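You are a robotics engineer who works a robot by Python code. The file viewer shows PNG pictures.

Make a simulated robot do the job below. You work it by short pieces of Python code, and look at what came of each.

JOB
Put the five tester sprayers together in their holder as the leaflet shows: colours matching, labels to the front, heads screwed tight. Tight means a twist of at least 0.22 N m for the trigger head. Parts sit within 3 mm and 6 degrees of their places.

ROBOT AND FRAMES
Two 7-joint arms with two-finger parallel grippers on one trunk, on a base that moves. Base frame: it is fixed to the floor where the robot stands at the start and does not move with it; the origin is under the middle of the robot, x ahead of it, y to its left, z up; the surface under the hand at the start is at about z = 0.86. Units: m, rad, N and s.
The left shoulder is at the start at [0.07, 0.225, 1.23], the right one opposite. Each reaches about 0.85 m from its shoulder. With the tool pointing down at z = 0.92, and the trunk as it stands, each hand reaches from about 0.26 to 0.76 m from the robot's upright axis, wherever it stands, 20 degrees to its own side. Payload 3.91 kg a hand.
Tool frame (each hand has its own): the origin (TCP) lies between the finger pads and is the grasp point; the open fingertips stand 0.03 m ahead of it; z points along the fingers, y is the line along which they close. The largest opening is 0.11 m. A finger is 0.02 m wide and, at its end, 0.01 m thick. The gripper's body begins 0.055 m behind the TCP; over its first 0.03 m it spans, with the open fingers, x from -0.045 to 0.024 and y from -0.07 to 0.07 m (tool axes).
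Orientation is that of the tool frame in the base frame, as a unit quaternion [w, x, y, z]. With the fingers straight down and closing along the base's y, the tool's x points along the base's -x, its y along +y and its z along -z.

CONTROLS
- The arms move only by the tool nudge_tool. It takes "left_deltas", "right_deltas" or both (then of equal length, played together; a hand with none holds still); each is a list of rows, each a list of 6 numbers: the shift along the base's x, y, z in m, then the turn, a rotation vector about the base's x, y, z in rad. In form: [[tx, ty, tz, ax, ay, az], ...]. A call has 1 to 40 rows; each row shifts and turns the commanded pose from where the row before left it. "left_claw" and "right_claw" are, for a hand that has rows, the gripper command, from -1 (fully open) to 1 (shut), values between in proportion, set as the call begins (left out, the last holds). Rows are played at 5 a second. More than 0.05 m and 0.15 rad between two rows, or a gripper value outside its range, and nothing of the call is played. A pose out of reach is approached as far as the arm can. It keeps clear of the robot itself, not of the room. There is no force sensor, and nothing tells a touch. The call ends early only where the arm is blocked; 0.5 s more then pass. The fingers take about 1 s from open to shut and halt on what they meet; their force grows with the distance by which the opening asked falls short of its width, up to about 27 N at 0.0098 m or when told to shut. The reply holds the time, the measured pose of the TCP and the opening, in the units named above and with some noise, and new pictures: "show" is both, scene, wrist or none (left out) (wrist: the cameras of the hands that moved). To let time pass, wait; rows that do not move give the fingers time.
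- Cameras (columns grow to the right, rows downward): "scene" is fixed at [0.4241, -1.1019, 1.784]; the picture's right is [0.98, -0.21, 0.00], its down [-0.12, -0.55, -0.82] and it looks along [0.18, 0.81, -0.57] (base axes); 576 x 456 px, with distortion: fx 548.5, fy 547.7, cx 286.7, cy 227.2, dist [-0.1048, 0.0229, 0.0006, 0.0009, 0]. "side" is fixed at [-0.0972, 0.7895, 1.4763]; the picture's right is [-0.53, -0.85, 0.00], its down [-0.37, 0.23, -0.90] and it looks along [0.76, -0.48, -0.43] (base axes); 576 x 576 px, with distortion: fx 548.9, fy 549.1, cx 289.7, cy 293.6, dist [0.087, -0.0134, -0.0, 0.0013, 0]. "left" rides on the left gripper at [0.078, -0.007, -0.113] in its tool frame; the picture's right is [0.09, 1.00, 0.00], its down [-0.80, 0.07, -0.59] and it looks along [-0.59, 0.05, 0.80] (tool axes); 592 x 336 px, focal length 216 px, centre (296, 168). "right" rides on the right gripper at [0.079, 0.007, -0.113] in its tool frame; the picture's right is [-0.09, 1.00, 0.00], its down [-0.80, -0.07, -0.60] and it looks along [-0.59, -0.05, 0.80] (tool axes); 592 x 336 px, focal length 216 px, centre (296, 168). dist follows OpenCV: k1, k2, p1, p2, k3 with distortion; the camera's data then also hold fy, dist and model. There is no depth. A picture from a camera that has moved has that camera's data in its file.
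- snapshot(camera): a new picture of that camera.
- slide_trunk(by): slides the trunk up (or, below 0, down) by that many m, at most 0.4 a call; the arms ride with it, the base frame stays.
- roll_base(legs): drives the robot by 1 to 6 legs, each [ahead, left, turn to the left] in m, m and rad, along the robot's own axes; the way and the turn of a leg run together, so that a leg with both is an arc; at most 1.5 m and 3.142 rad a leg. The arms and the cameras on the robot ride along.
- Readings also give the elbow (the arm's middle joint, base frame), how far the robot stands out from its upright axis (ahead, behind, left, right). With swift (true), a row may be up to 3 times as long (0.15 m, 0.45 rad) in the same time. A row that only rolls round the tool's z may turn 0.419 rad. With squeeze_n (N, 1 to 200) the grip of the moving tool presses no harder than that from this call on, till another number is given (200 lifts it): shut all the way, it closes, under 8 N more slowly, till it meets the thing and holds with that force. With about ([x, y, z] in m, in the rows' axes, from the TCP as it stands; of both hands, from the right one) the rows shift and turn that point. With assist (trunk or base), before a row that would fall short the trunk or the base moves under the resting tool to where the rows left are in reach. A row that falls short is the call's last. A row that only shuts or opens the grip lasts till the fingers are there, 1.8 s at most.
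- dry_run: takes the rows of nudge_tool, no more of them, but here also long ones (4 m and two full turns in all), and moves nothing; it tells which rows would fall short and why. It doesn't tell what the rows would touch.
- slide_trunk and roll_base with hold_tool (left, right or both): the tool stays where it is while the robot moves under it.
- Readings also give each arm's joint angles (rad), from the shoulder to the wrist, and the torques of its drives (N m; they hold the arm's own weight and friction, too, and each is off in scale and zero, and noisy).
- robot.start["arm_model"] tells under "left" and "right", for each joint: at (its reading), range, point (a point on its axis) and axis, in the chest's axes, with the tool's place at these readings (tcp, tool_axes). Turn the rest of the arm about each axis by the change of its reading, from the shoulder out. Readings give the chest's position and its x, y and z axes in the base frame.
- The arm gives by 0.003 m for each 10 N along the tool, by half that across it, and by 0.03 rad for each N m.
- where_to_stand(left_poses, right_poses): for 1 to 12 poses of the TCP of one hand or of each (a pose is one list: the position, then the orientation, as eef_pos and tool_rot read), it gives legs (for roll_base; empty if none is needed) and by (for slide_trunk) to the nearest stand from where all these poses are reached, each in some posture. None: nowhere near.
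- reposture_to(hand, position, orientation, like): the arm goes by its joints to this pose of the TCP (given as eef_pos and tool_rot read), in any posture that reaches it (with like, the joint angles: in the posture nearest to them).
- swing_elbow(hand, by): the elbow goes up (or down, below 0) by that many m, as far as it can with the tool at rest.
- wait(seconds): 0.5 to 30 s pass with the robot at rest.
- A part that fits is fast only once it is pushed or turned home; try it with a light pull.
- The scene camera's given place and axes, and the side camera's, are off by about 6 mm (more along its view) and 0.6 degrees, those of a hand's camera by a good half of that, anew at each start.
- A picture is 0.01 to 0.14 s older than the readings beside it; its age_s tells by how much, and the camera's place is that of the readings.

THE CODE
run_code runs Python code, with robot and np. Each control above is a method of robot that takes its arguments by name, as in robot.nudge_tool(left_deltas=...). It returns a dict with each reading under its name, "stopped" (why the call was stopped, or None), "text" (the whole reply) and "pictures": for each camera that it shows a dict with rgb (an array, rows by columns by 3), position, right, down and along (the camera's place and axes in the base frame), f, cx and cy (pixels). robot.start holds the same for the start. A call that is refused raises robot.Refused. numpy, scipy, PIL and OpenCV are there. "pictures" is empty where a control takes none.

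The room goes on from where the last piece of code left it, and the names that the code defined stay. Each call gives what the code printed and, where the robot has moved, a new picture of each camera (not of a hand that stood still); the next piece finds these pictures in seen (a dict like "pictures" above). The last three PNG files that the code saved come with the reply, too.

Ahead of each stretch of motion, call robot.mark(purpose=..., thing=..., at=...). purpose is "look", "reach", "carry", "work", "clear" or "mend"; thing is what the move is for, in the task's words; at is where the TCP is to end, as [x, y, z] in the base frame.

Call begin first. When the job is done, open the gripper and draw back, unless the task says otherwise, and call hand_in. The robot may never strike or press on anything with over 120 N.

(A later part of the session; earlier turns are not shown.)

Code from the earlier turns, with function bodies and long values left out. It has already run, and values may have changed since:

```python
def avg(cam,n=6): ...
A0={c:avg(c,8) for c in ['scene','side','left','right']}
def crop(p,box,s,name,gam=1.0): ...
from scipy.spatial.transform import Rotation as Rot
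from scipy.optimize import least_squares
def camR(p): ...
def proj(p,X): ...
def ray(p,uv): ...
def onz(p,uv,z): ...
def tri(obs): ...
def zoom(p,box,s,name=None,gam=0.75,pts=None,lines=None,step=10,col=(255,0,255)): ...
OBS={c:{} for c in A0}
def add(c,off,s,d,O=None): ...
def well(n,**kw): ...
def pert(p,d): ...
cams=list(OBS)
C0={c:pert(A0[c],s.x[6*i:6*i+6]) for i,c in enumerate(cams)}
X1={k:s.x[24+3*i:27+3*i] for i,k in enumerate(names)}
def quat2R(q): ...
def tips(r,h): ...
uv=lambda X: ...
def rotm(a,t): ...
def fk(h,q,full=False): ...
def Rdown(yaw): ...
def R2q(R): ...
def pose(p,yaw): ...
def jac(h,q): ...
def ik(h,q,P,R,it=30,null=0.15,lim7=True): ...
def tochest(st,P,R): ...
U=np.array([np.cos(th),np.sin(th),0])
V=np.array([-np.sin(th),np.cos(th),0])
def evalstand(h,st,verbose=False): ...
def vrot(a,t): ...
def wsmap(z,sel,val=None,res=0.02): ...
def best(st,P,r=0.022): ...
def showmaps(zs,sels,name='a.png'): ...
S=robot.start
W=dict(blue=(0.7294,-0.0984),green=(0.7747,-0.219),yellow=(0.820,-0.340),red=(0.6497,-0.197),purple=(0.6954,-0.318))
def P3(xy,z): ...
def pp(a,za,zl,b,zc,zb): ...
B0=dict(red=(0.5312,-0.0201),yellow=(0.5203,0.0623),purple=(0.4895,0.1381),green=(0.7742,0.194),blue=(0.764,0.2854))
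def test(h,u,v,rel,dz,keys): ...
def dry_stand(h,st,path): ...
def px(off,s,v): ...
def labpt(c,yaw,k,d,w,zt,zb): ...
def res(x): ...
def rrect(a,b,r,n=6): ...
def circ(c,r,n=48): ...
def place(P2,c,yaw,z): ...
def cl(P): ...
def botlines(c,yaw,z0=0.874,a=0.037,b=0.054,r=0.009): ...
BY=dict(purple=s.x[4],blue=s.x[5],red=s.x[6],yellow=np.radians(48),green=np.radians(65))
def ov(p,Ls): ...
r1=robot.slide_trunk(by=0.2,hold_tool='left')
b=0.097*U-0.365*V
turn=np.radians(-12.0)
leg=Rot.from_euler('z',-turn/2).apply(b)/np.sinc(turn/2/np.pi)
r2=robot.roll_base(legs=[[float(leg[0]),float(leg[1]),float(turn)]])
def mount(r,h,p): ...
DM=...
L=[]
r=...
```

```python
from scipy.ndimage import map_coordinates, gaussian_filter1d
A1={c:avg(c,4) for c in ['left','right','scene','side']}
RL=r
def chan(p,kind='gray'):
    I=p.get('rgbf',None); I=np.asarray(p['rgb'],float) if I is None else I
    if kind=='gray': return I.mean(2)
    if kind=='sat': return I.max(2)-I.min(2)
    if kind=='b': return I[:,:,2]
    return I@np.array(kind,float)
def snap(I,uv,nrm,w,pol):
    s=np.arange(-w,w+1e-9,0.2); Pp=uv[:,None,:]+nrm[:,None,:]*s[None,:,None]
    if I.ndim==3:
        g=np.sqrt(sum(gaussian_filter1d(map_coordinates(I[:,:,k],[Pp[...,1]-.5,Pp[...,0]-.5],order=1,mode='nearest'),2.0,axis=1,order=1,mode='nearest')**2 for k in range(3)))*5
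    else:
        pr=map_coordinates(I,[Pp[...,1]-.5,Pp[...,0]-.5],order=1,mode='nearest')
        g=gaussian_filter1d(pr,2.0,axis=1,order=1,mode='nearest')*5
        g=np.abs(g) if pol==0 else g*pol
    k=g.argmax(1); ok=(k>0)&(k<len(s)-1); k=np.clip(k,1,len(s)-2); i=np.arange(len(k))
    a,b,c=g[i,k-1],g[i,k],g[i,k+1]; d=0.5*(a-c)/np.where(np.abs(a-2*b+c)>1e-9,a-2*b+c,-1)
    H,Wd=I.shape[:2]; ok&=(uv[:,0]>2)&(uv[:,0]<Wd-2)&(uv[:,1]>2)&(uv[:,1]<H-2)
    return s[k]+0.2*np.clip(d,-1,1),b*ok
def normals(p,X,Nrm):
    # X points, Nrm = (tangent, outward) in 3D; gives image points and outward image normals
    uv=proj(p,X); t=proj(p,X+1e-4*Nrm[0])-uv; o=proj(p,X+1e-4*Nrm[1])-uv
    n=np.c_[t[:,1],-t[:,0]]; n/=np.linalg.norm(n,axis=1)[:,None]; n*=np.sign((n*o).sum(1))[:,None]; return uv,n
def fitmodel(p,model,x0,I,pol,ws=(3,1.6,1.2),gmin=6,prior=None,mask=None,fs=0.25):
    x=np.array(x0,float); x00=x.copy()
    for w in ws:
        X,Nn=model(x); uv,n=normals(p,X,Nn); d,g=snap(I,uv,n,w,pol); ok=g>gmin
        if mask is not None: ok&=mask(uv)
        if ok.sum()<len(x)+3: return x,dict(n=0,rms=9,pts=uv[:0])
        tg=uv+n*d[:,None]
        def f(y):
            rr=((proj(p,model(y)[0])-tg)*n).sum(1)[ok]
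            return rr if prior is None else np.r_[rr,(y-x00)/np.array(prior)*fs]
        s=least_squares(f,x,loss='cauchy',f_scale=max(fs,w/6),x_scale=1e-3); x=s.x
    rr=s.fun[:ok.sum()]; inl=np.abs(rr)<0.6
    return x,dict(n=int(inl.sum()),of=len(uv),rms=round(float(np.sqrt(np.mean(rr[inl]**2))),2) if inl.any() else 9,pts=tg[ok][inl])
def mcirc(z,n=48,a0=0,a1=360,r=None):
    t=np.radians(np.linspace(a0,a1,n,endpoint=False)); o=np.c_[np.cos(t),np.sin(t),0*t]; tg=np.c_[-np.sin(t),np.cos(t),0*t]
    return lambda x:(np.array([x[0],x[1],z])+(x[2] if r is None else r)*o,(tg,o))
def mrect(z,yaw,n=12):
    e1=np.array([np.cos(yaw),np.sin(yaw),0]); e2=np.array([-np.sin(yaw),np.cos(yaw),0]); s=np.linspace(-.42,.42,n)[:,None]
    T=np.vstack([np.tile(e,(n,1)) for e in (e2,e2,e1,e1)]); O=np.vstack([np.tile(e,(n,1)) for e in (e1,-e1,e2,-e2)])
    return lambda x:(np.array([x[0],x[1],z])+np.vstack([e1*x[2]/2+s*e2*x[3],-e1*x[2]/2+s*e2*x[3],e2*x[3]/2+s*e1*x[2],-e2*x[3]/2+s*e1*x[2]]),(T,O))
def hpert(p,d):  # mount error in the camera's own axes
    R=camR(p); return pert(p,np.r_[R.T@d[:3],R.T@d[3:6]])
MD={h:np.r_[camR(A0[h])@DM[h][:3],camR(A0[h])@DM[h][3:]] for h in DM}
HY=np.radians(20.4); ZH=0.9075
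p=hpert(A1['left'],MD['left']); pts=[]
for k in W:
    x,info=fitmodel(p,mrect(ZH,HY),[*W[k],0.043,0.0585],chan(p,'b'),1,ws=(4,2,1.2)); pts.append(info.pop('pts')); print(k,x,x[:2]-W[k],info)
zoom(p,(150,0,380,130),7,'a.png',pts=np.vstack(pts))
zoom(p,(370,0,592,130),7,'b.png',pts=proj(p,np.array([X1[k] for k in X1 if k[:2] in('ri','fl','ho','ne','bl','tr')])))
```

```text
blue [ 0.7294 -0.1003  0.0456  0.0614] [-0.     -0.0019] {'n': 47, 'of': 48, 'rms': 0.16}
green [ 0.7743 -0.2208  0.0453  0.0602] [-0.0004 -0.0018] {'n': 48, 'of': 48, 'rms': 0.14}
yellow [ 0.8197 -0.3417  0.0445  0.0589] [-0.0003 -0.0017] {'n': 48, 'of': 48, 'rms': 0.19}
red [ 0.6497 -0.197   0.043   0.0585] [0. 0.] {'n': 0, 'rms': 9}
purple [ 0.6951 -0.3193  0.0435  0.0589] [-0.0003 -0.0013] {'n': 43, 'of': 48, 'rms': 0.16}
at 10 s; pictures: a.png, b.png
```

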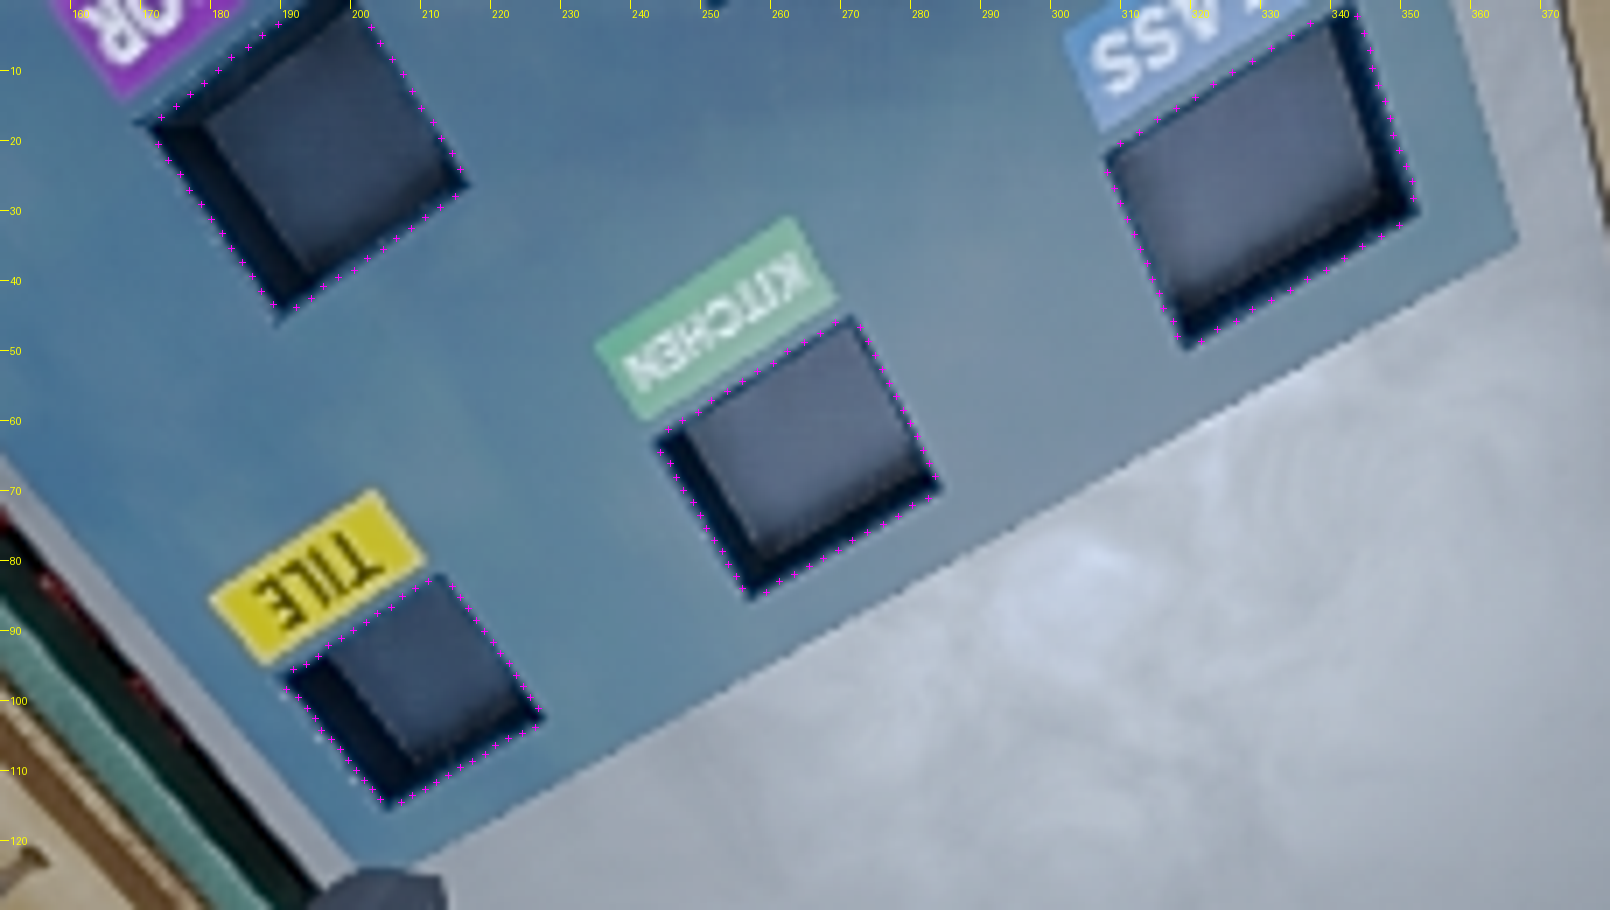

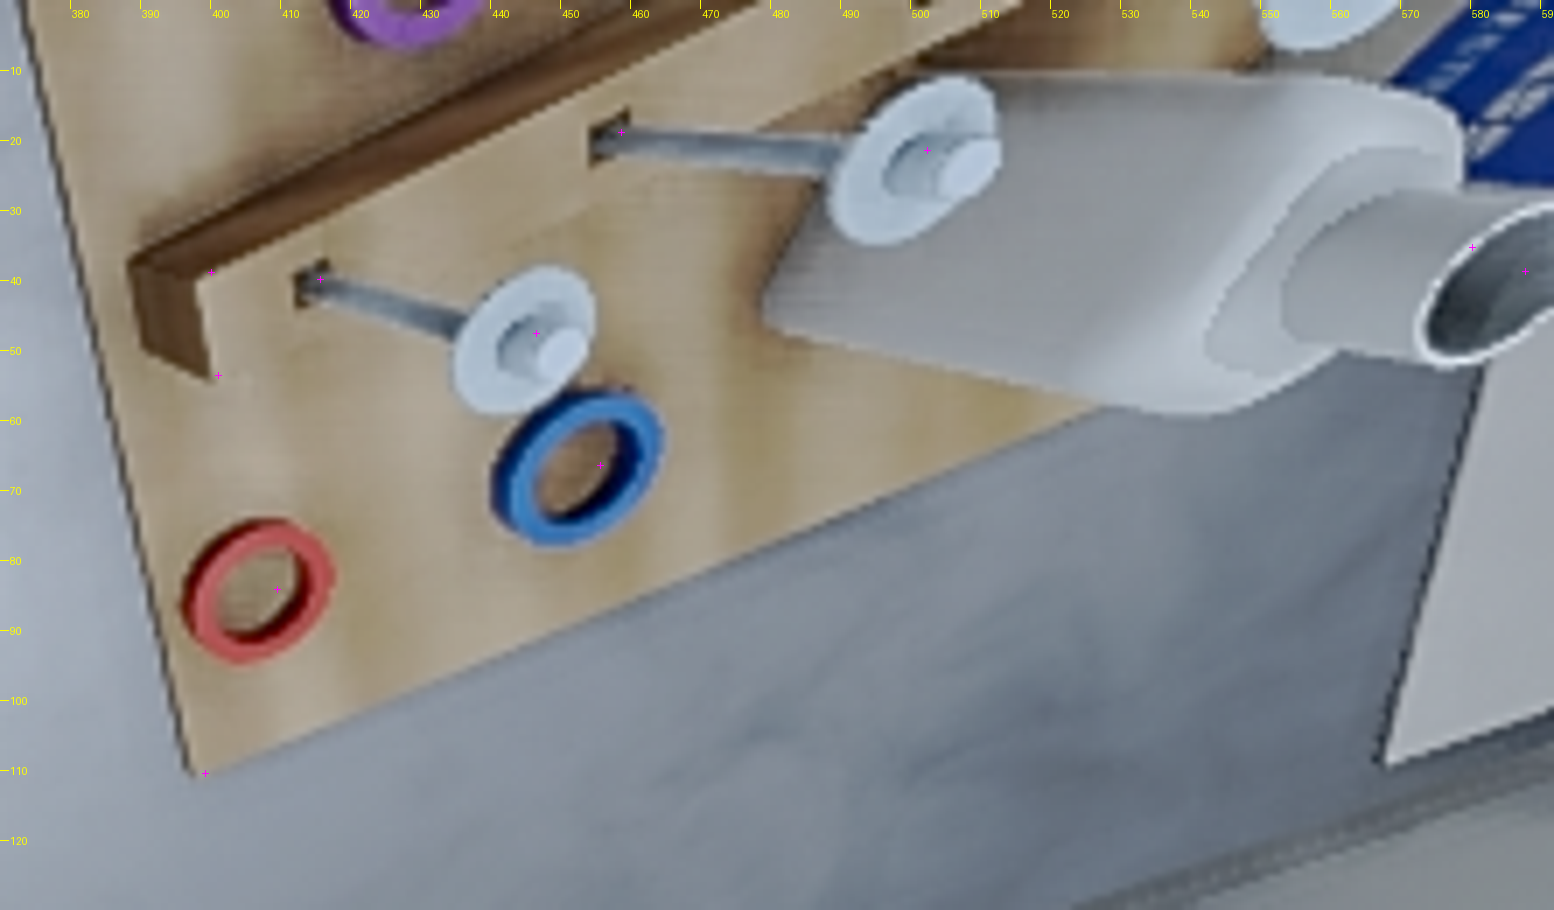

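```python
TM,RM=mount(S,'left',S['pictures']['left'])
def Rtool(psi,tau=0): return Rdown(np.radians(psi))@Rot.from_euler('y',tau,degrees=True).as_matrix()
def campose(p):
    R=camR(p).T@RM.T; return np.array(p['position'])-R@TM,R
class St: pass
st=St(); st.r=RL; st.psi=-12.1; st.tau=0.; LOG=[]
def yawof(R,near):
    y=np.degrees(np.arctan2(R[1,1],R[0,1]))-90; return y+360*np.round((near-y)/360)
def cur():
    return np.array(st.r['left_eef_pos']),quat2R(st.r['left_tool_rot'])
def mkrows(wps,v=0.04,w=0.14,rad=0.04,acc=0.5,vend=0.3,start=None):
    # wps: (x,y,z,psi[,tau]); corners are rounded, speed is eased at both ends
    if start is None:
        P0,R0=cur(); a0=np.r_[P0,yawof(R0,st.psi),st.tau]
    else:
        a0=np.array(list(start)+[0]*(5-len(start)),float); R0=Rtool(a0[3],a0[4])
    Wp=[a0]+[np.array(list(x)+[0]*(5-len(x)),float) for x in wps]
    rads=list(rad) if np.ndim(rad) else [rad]*len(Wp)
    D=[Wp[0]]
    for i in range(1,len(Wp)-1):
        a,b,c=Wp[i-1],Wp[i],Wp[i+1]; la=max(np.linalg.norm((b-a)[:3]),1e-6); lc=max(np.linalg.norm((c-b)[:3]),1e-6)
        s=b+(a-b)*min(0.5,rads[i-1]/la); e=b+(c-b)*min(0.5,rads[i-1]/lc)
        D+=list(np.linspace(D[-1],s,30)[1:])+[(1-t)**2*s+2*t*(1-t)*b+t*t*e for t in np.linspace(0,1,30)[1:]]
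    D+=list(np.linspace(D[-1],Wp[-1],30)[1:]); D=np.array(D)
    d=np.diff(D,axis=0); c=np.maximum(np.linalg.norm(d[:,:3],axis=1)/v,np.radians(np.hypot(d[:,3],d[:,4]))/w)+1e-9
    T=np.r_[0,np.cumsum(c)]; tot=T[-1]
    for n in range(1,200):
        k=np.arange(n); sp=np.minimum(1,np.minimum(acc*(k+0.8),vend*(n-k)))
        if sp.sum()>=tot: break
    ts=np.r_[0,np.cumsum(sp)]*tot/sp.sum()
    Q=np.array([np.interp(ts,T,D[:,j]) for j in range(5)]).T
    e0=Rot.from_matrix(R0@Rtool(a0[3],a0[4]).T).as_rotvec()
    Rs=[Rot.from_rotvec(e0*(1-t/tot)).as_matrix()@Rtool(q[3],q[4]) for t,q in zip(ts,Q)]
    rows=[[float(x) for x in np.r_[Q[i+1,:3]-Q[i,:3],Rot.from_matrix(Rs[i+1]@Rs[i].T).as_rotvec()]] for i in range(n)]
    return rows,Q
def dry(rows):
    rows=[list(r) for r in rows]
    while len(rows)>40:
        new=[]
        for i in range(0,len(rows),2):
            g=np.array(rows[i:i+2]); Rr=Rot.identity()
            for x in g: Rr=Rot.from_rotvec(x[3:])*Rr
            new.append([float(x) for x in np.r_[g[:,:3].sum(0),Rr.as_rotvec()]])
        rows=new
    r=robot.dry_run(left_deltas=rows); return r.get('left hand would fall short')
def report(r,tag=''):
    P,R=cur(); st.psi=yawof(R,st.psi); e=Rot.from_matrix(R@Rtool(st.psi,st.tau).T).as_rotvec()
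    print(tag,'t',r['time'],'P',P,'psi %.2f'%st.psi,'tilt',np.round(e[:2],4),'gap',r['left_finger_gap'],'q',r['left_joint angles'],'tq',r['left_joint torques'],'STOP '+str(r['stopped']) if r['stopped'] else '')
    LOG.append(r)
def claw(gap): return float(np.clip(1-2*gap/0.11,-1,1))
def play(rows,gap=None,tag='',**kw):
    if gap is not None: kw['left_claw']=claw(gap)
    r=robot.nudge_tool(left_deltas=rows,**kw); st.r=r; report(r,tag)
    extra=[k for k in r if k not in RL and k!='pictures']
    for k in extra: print('   ',k,':',r[k])
    return r
def go(wps,gap=None,tag='',check=True,kw={},**k):
    rows,Q=mkrows(wps,**k)
    if check:
        t=dry(rows)
        if t: raise RuntimeError('dry run: '+t)
    for i in range(0,len(rows),40):
        j=min(i+40,len(rows)); st.psi,st.tau=Q[j,3],Q[j,4]
        r=play(rows[i:j],gap if i==0 else None,tag,**kw)
        if r['stopped']: raise RuntimeError('stopped')
    return r
def settle(s=0.5):
    r=robot.wait(seconds=s); st.r=r; report(r,'wait'); return r
wps=[(0.60,-0.06,1.10,-95),(0.531,-0.02,1.07,-126),(0.531,-0.02,0.982,-126),(0.531,-0.02,1.045,-126),(0.6497,-0.197,1.045,-249.6),(0.6497,-0.197,0.982,-249.6),(0.6497,-0.197,1.07,-249.6),(0.52,0.062,1.07,-222),(0.52,0.062,0.982,-222),(0.52,0.062,1.075,-222),(0.66,-0.03,1.075,-170),(0.76,-0.16,1.06,-120),(0.82,-0.34,1.04,-69.6),(0.82,-0.34,0.982,-69.6)]
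rows,Q=mkrows(wps,rad=0.01); print(len(rows),dry(rows))
```

```text
70 None
at 10 s; pictures: scene, side
```

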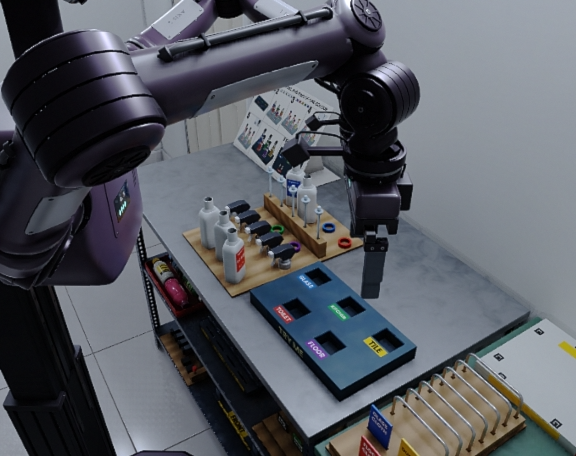

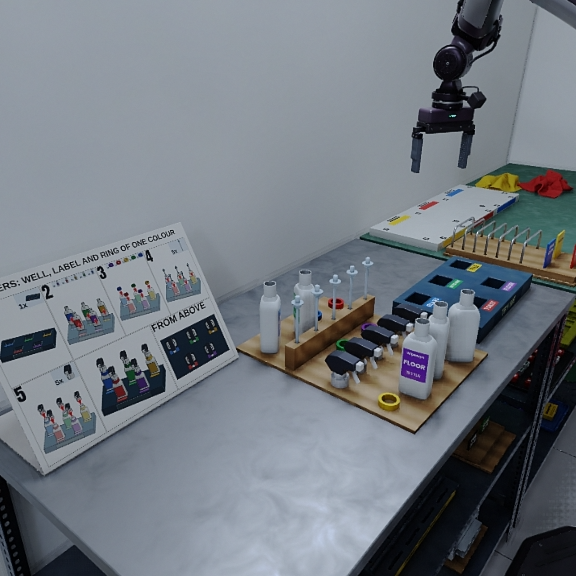

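```python
robot.mark(purpose='reach',thing='red TOILET bottle',at=[0.531,-0.020,0.982])
go([(0.56,-0.035,1.105,-115),(0.531,-0.02,1.07,-126)],gap=0.06,tag='pre red',rad=0.06)
settle(1.0)
def shot(n=3,cam='left'):
    p=avg(cam,n); p['read']=st.r
    if cam=='left':
        P,R=campose(p); P2,R2=cur(); print('cam-pose',P,'minus read',(P-P2)*1000,Rot.from_matrix(R@R2.T).as_rotvec())
    return p
V2=shot(4); p=hpert(V2,MD['left'])
LL=sum([botlines(B0[b],BY[b]) for b in ('red','yellow','purple')],[])
zoom(p,(0,0,592,260),2.7,'a.png',lines=ov(p,LL),step=20)
```

```text
pre red t 14.0 P [ 0.5279 -0.0202  1.0715] psi -125.64 tilt [-0.0062 -0.001 ] gap 0.0604 q [1.677, 1.772, -2.073, 2.353, -1.288, -0.293, 0.131] tq [2.71, -0.46, 6.12, 1.61, -0.11, -0.12, 0.04] 
    left joints allow a turn about the tool's z of : [3.142, -2.793]
wait t 15.0 P [ 0.5279 -0.0202  1.0714] psi -125.64 tilt [-0.0062 -0.001 ] gap 0.0604 q [1.676, 1.772, -2.073, 2.353, -1.29, -0.293, 0.131] tq [3.17, -0.81, 6.22, 1.1, -0.05, -0.02, 0.0] 
cam-pose [ 0.5287 -0.0181  1.0722] minus read [0.7912 2.0766 0.8297] [ 0.0046  0.0013 -0.0007]
at 15 s; pictures: scene, left, side, a.png
```

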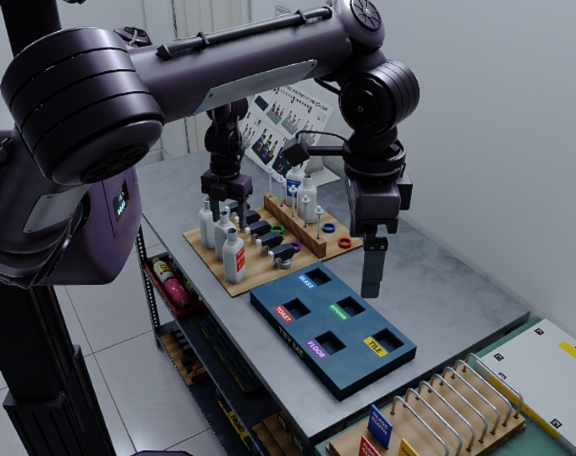

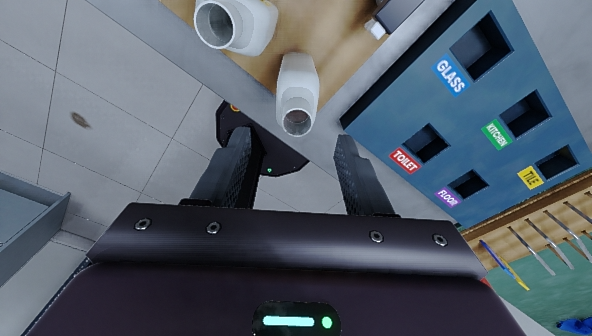

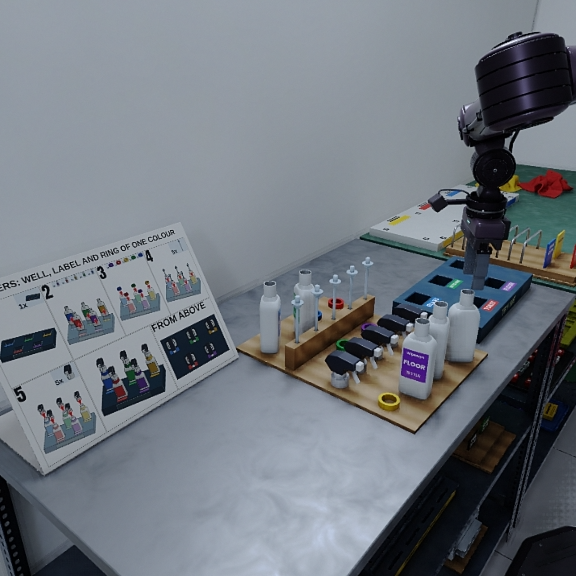

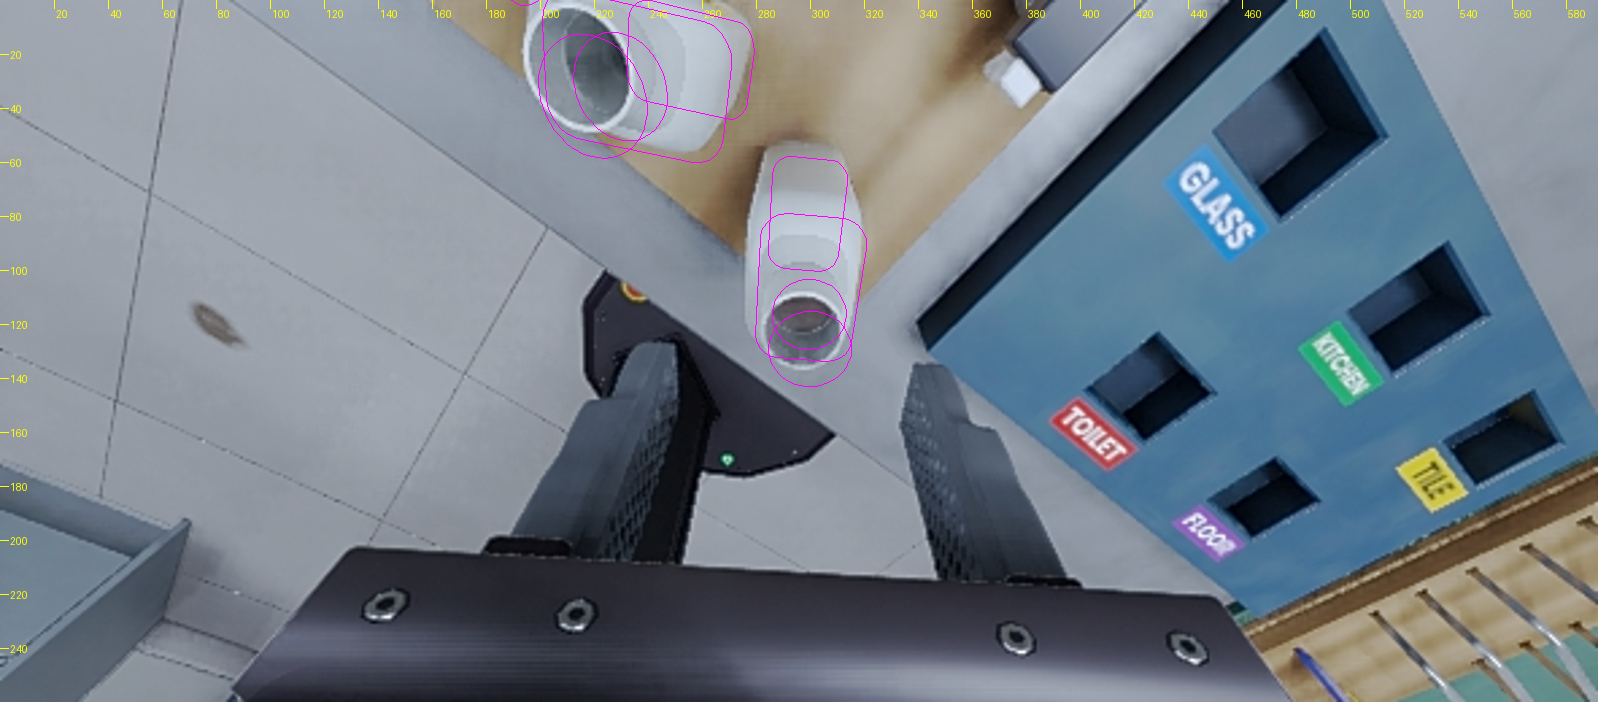

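```python
ZN=1.025
def fitwell(p,k,ws=(5,2.5,1.2),xy=None):
    xy=W[k] if xy is None else xy
    x,info=fitmodel(p,mrect(ZH,HY),[*xy,0.045,0.061],chan(p,'b'),1,ws=ws,prior=[1,1,0.002,0.002]); return x,info
def fitneck(p,xy,z=None,ws=(3,1.6,1.2),r0=0.0108,mask=None):
    x,info=fitmodel(p,mcirc(ZN if z is None else z),[*xy,r0],chan(p),1,ws=ws,prior=[1,1,0.001],mask=mask); return x,info
VIEWS=[]  # (camera name, raw picture, {feature: (pixel, sigma)})
for c in cams: VIEWS.append((c,A0[c],{k:(v,0.4) for k,v in OBS[c].items() if k.split('_')[0] not in W}))
PW={'scene':C0['scene'],'side':C0['side'],'left':C0['left'],'right':C0['right']}
for i,c in enumerate(cams):
    for k in W:
        ks=[k+'_'+s for s in('FL','FR','BL','BR')]
        if all(q in OBS[c] for q in ks):
            Xc=np.mean([onz(C0[c],OBS[c][q],ZH) for q in ks],0); VIEWS[i][2]['well_'+k]=(proj(C0[c],Xc),0.25)
p=hpert(A1['left'],MD['left']); o={}
for k in ('blue','green','yellow','purple'):
    x,info=fitwell(p,k); o['well_'+k]=(proj(p,[x[0],x[1],ZH]),0.15)
o2={}; add('l',(370,0),7,dict(blk_FR=(195,278),blk_BR=(211,382),ho5=(314,284),ho4=(609,136),fl5=(524,340),fl4=(913,160),ring_red=(265,591),ring_blue=(585,468),tray_BR=(194,777)),o2)
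o.update({k:(v,0.3) for k,v in o2['l'].items()}); VIEWS.append(('left',A1['left'],o))
p=hpert(V2,MD['left']); o={}; pts=[]
for k,guess in dict(blue=(1300,128),green=(1420,310),yellow=(1505,440),red=(1152,385),purple=(1266,497)).items():
    x,info=fitwell(p,k,xy=onz(p,np.array(guess)/2.7,ZH)[:2],ws=(3,2,1.2)); o['well_'+k]=(proj(p,[x[0],x[1],ZH]),0.15); pts.append(info.pop('pts')); print(k,x,info)
for k,guess in dict(red=(803,330),yellow=(578,65)).items():
    x,info=fitneck(p,onz(p,np.array(guess)/2.7,ZN)[:2]); o['neck_'+k]=(proj(p,[x[0],x[1],ZN]),0.15); pts.append(info.pop('pts')); print(k,x,info)
VIEWS.append(('left',V2,o))
zoom(p,(180,0,380,170),8,'a.png',pts=np.vstack(pts))
zoom(p,(380,0,592,210),7,'b.png',pts=np.vstack(pts))
```

```text
blue [ 0.73   -0.0898  0.0457  0.0574] {'n': 46, 'of': 48, 'rms': 0.17}
green [ 0.7752 -0.2093  0.0442  0.0565] {'n': 48, 'of': 48, 'rms': 0.14}
yellow [ 0.8196 -0.3282  0.0438  0.0549] {'n': 48, 'of': 48, 'rms': 0.12}
red [ 0.651  -0.188   0.0436  0.0566] {'n': 46, 'of': 48, 'rms': 0.21}
purple [ 0.696  -0.3069  0.0428  0.0556] {'n': 46, 'of': 48, 'rms': 0.17}
red [ 0.5324 -0.0137  0.011 ] {'n': 48, 'of': 48, 'rms': 0.15}
yellow [0.5217 0.0683 0.0112] {'n': 48, 'of': 48, 'rms': 0.14}
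at 15 s; pictures: a.png, b.png
```

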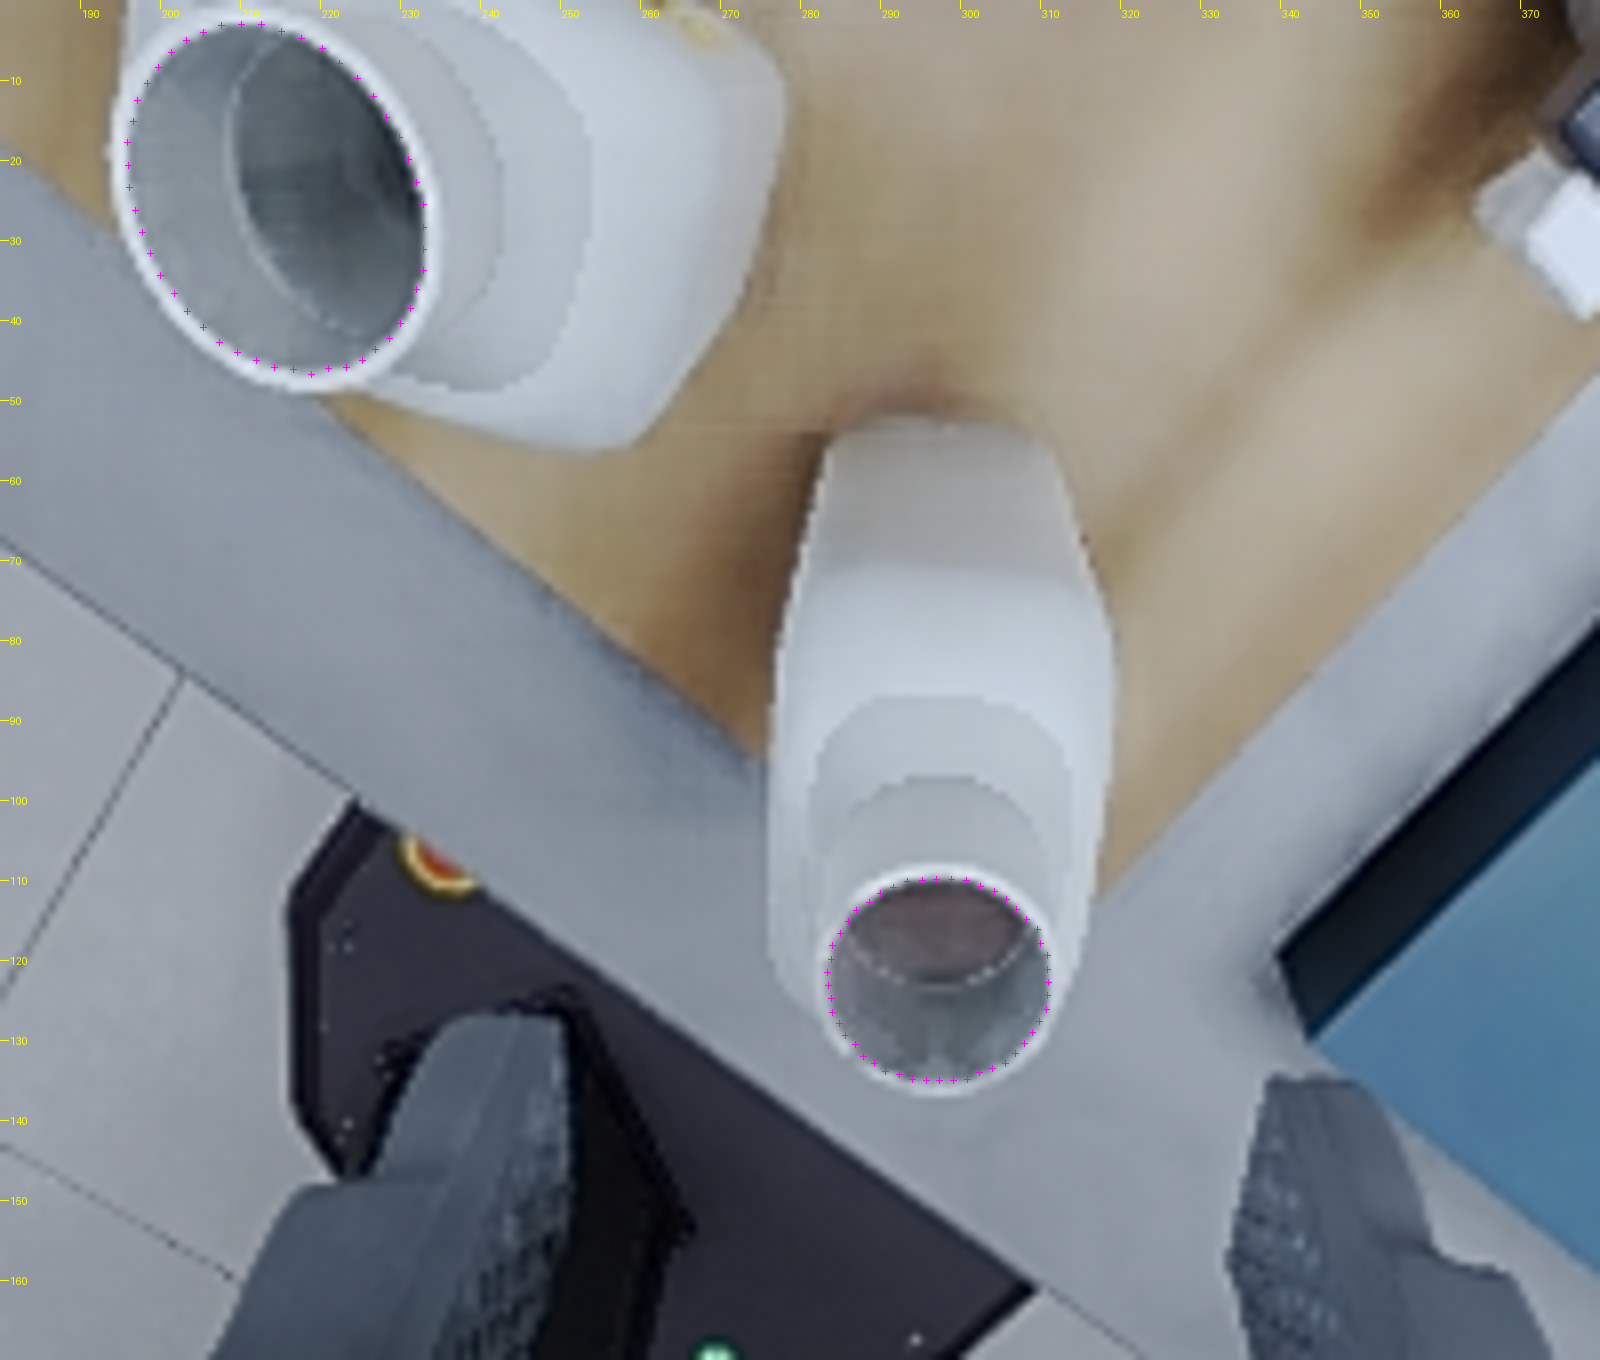

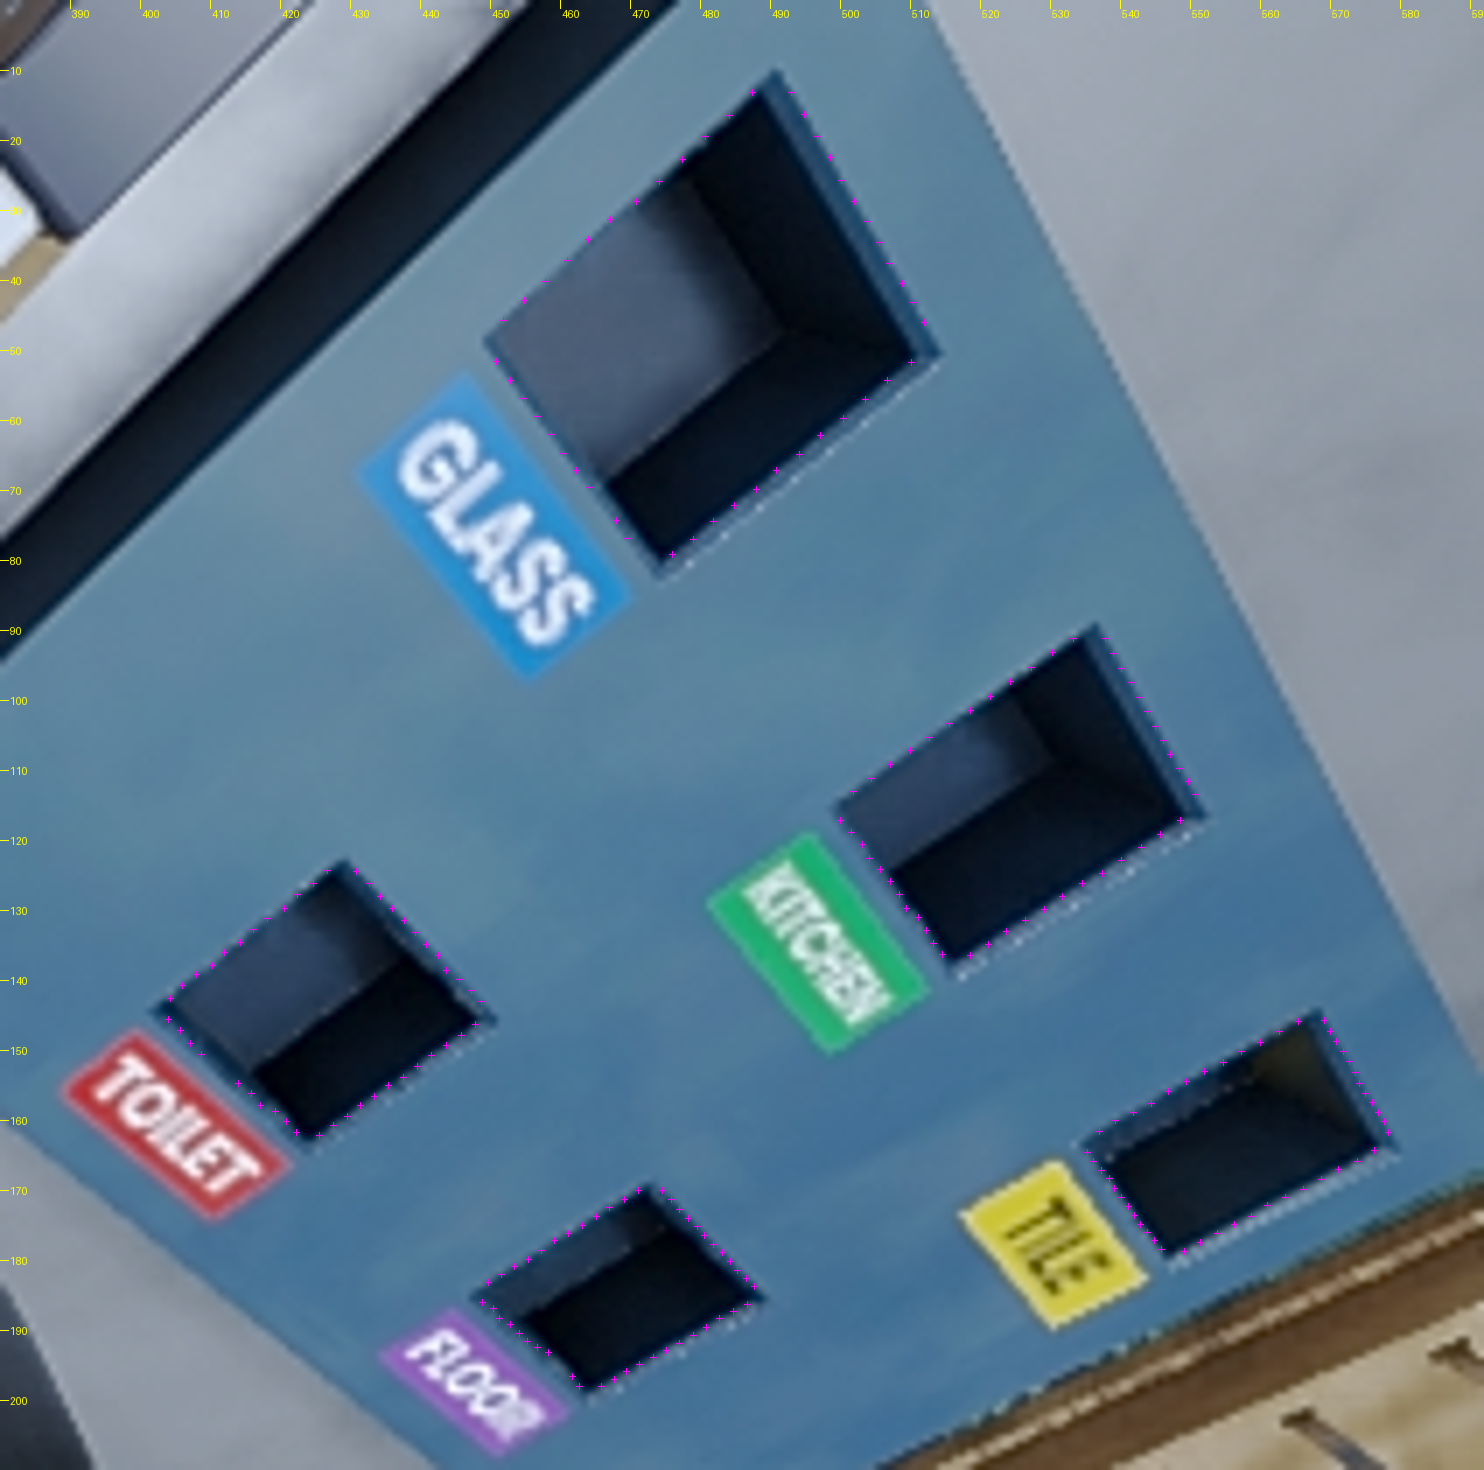

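```python
HU=np.array([np.cos(HY),np.sin(HY)])
LCH=dict(red=(1,-1,0),purple=(1,-1,0),green=(0,1,-1),yellow=(0,1,-1),blue=(-1,0,1))
LB={k:np.array(W[k])-0.0365*HU for k in W}
def fitlabel(p,k,xy=None,ws=(3,1.6,1.2),mask=None):
    return fitmodel(p,mrect(ZH,HY),[*(LB[k] if xy is None else xy),0.022,0.056],chan(p,LCH[k]),-1,ws=ws,gmin=3,prior=[1,1,0.002,0.002],mask=mask)
p=hpert(V2,MD['left']); o=VIEWS[-1][2]; pts=[]
for k,cs in dict(blue=[(483,340),(777,68),(944,354),(662,584)],green=[(833,806),(1096,622),(1210,818),(957,979)],yellow=[(1080,1143),(1317,1009),(1398,1150),(1172,1271)],red=[(150,1010),(345,858),(498,1021),(313,1155)],purple=[(469,1296),(648,1181),(768,1299),(598,1402)]).items():
    Xs=np.array([onz(p,px((380,0),7,c),ZH) for c in cs]); o['well_'+k]=(proj(p,Xs.mean(0)),0.25)
    x,info=fitlabel(p,k,Xs.mean(0)[:2]-0.0365*HU); pts.append(info.pop('pts')); print(k,x,info,(Xs.mean(0)[:2]-x[:2]),np.linalg.norm(Xs-np.roll(Xs,1,0),axis=1))
    if k!='blue': o['lab_'+k]=(proj(p,[x[0],x[1],ZH]),0.12)
o['hold_FL']=(px((180,0),8,(1305,1040)),0.3); o['holdb_FL']=(px((180,0),8,(1275,958)),0.3)
zoom(p,(380,0,592,210),7,'b.png',pts=np.vstack(pts))
for vi,(c,P_,o) in enumerate(VIEWS[:5]):
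    p=C0[c] if vi<4 else hpert(P_,MD['left'])
    for k in ('red','green','yellow','purple'):
        x,info=fitlabel(p,k); info.pop('pts'); 
        if info['n']>=40: o['lab_'+k]=(proj(p,[x[0],x[1],ZH]),0.15); print(vi,c,k,x,info)
for k,v in o.items():
    if k.startswith('well'): o[k]=(v[0],0.3)
```

```text
blue [ 0.6962 -0.1044  0.0199  0.0579] {'n': 48, 'of': 48, 'rms': 0.08} [0.0344 0.0132] [0.061  0.0454 0.0603 0.0456]
green [ 0.7413 -0.2247  0.02    0.0582] {'n': 48, 'of': 48, 'rms': 0.1} [0.0345 0.0136] [0.0604 0.0444 0.0598 0.0448]
yellow [ 0.7859 -0.3439  0.0201  0.0567] {'n': 48, 'of': 48, 'rms': 0.07} [0.0342 0.0136] [0.0598 0.0439 0.0584 0.0441]
red [ 0.6165 -0.2031  0.0208  0.0587] {'n': 48, 'of': 48, 'rms': 0.11} [0.0346 0.0136] [0.0609 0.0448 0.0593 0.0441]
purple [ 0.6616 -0.3226  0.0209  0.0596] {'n': 48, 'of': 48, 'rms': 0.1} [0.0345 0.0141] [0.0601 0.0437 0.0587 0.043 ]
0 scene red [ 0.6156 -0.2098  0.022   0.0602] {'n': 48, 'of': 48, 'rms': 0.11}
0 scene green [ 0.7403 -0.2313  0.0214  0.0594] {'n': 48, 'of': 48, 'rms': 0.12}
0 scene yellow [ 0.7858 -0.352   0.0209  0.0573] {'n': 48, 'of': 48, 'rms': 0.11}
0 scene purple [ 0.6608 -0.3303  0.0212  0.0595] {'n': 48, 'of': 48, 'rms': 0.1}
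1 side red [ 0.6161 -0.212   0.0218  0.0626] {'n': 48, 'of': 48, 'rms': 0.1}
1 side green [ 0.7415 -0.2341  0.0217  0.0618] {'n': 48, 'of': 48, 'rms': 0.1}
1 side yellow [ 0.7873 -0.3551  0.0213  0.0612] {'n': 48, 'of': 48, 'rms': 0.13}
1 side purple [ 0.6621 -0.334   0.0217  0.0618] {'n': 48, 'of': 48, 'rms': 0.11}
2 left red [ 0.6156 -0.2123  0.021   0.0606] {'n': 48, 'of': 48, 'rms': 0.09}
2 left green [ 0.7411 -0.2338  0.0209  0.0606] {'n': 48, 'of': 48, 'rms': 0.12}
2 left yellow [ 0.787  -0.3557  0.0208  0.0585] {'n': 48, 'of': 48, 'rms': 0.13}
3 right red [ 0.6164 -0.211   0.0214  0.0586] {'n': 48, 'of': 48, 'rms': 0.11}
3 right green [ 0.7416 -0.2325  0.0216  0.059 ] {'n': 48, 'of': 48, 'rms': 0.11}
3 right yellow [ 0.7873 -0.3537  0.0202  0.0572] {'n': 48, 'of': 48, 'rms': 0.13}
3 right purple [ 0.6621 -0.3322  0.0213  0.0594] {'n': 48, 'of': 48, 'rms': 0.12}
4 left green [ 0.7403 -0.2346  0.0205  0.0588] {'n': 48, 'of': 48, 'rms': 0.09}
4 left yellow [ 0.7856 -0.3563  0.0203  0.0576] {'n': 48, 'of': 48, 'rms': 0.09}
at 15 s; pictures: b.png
```

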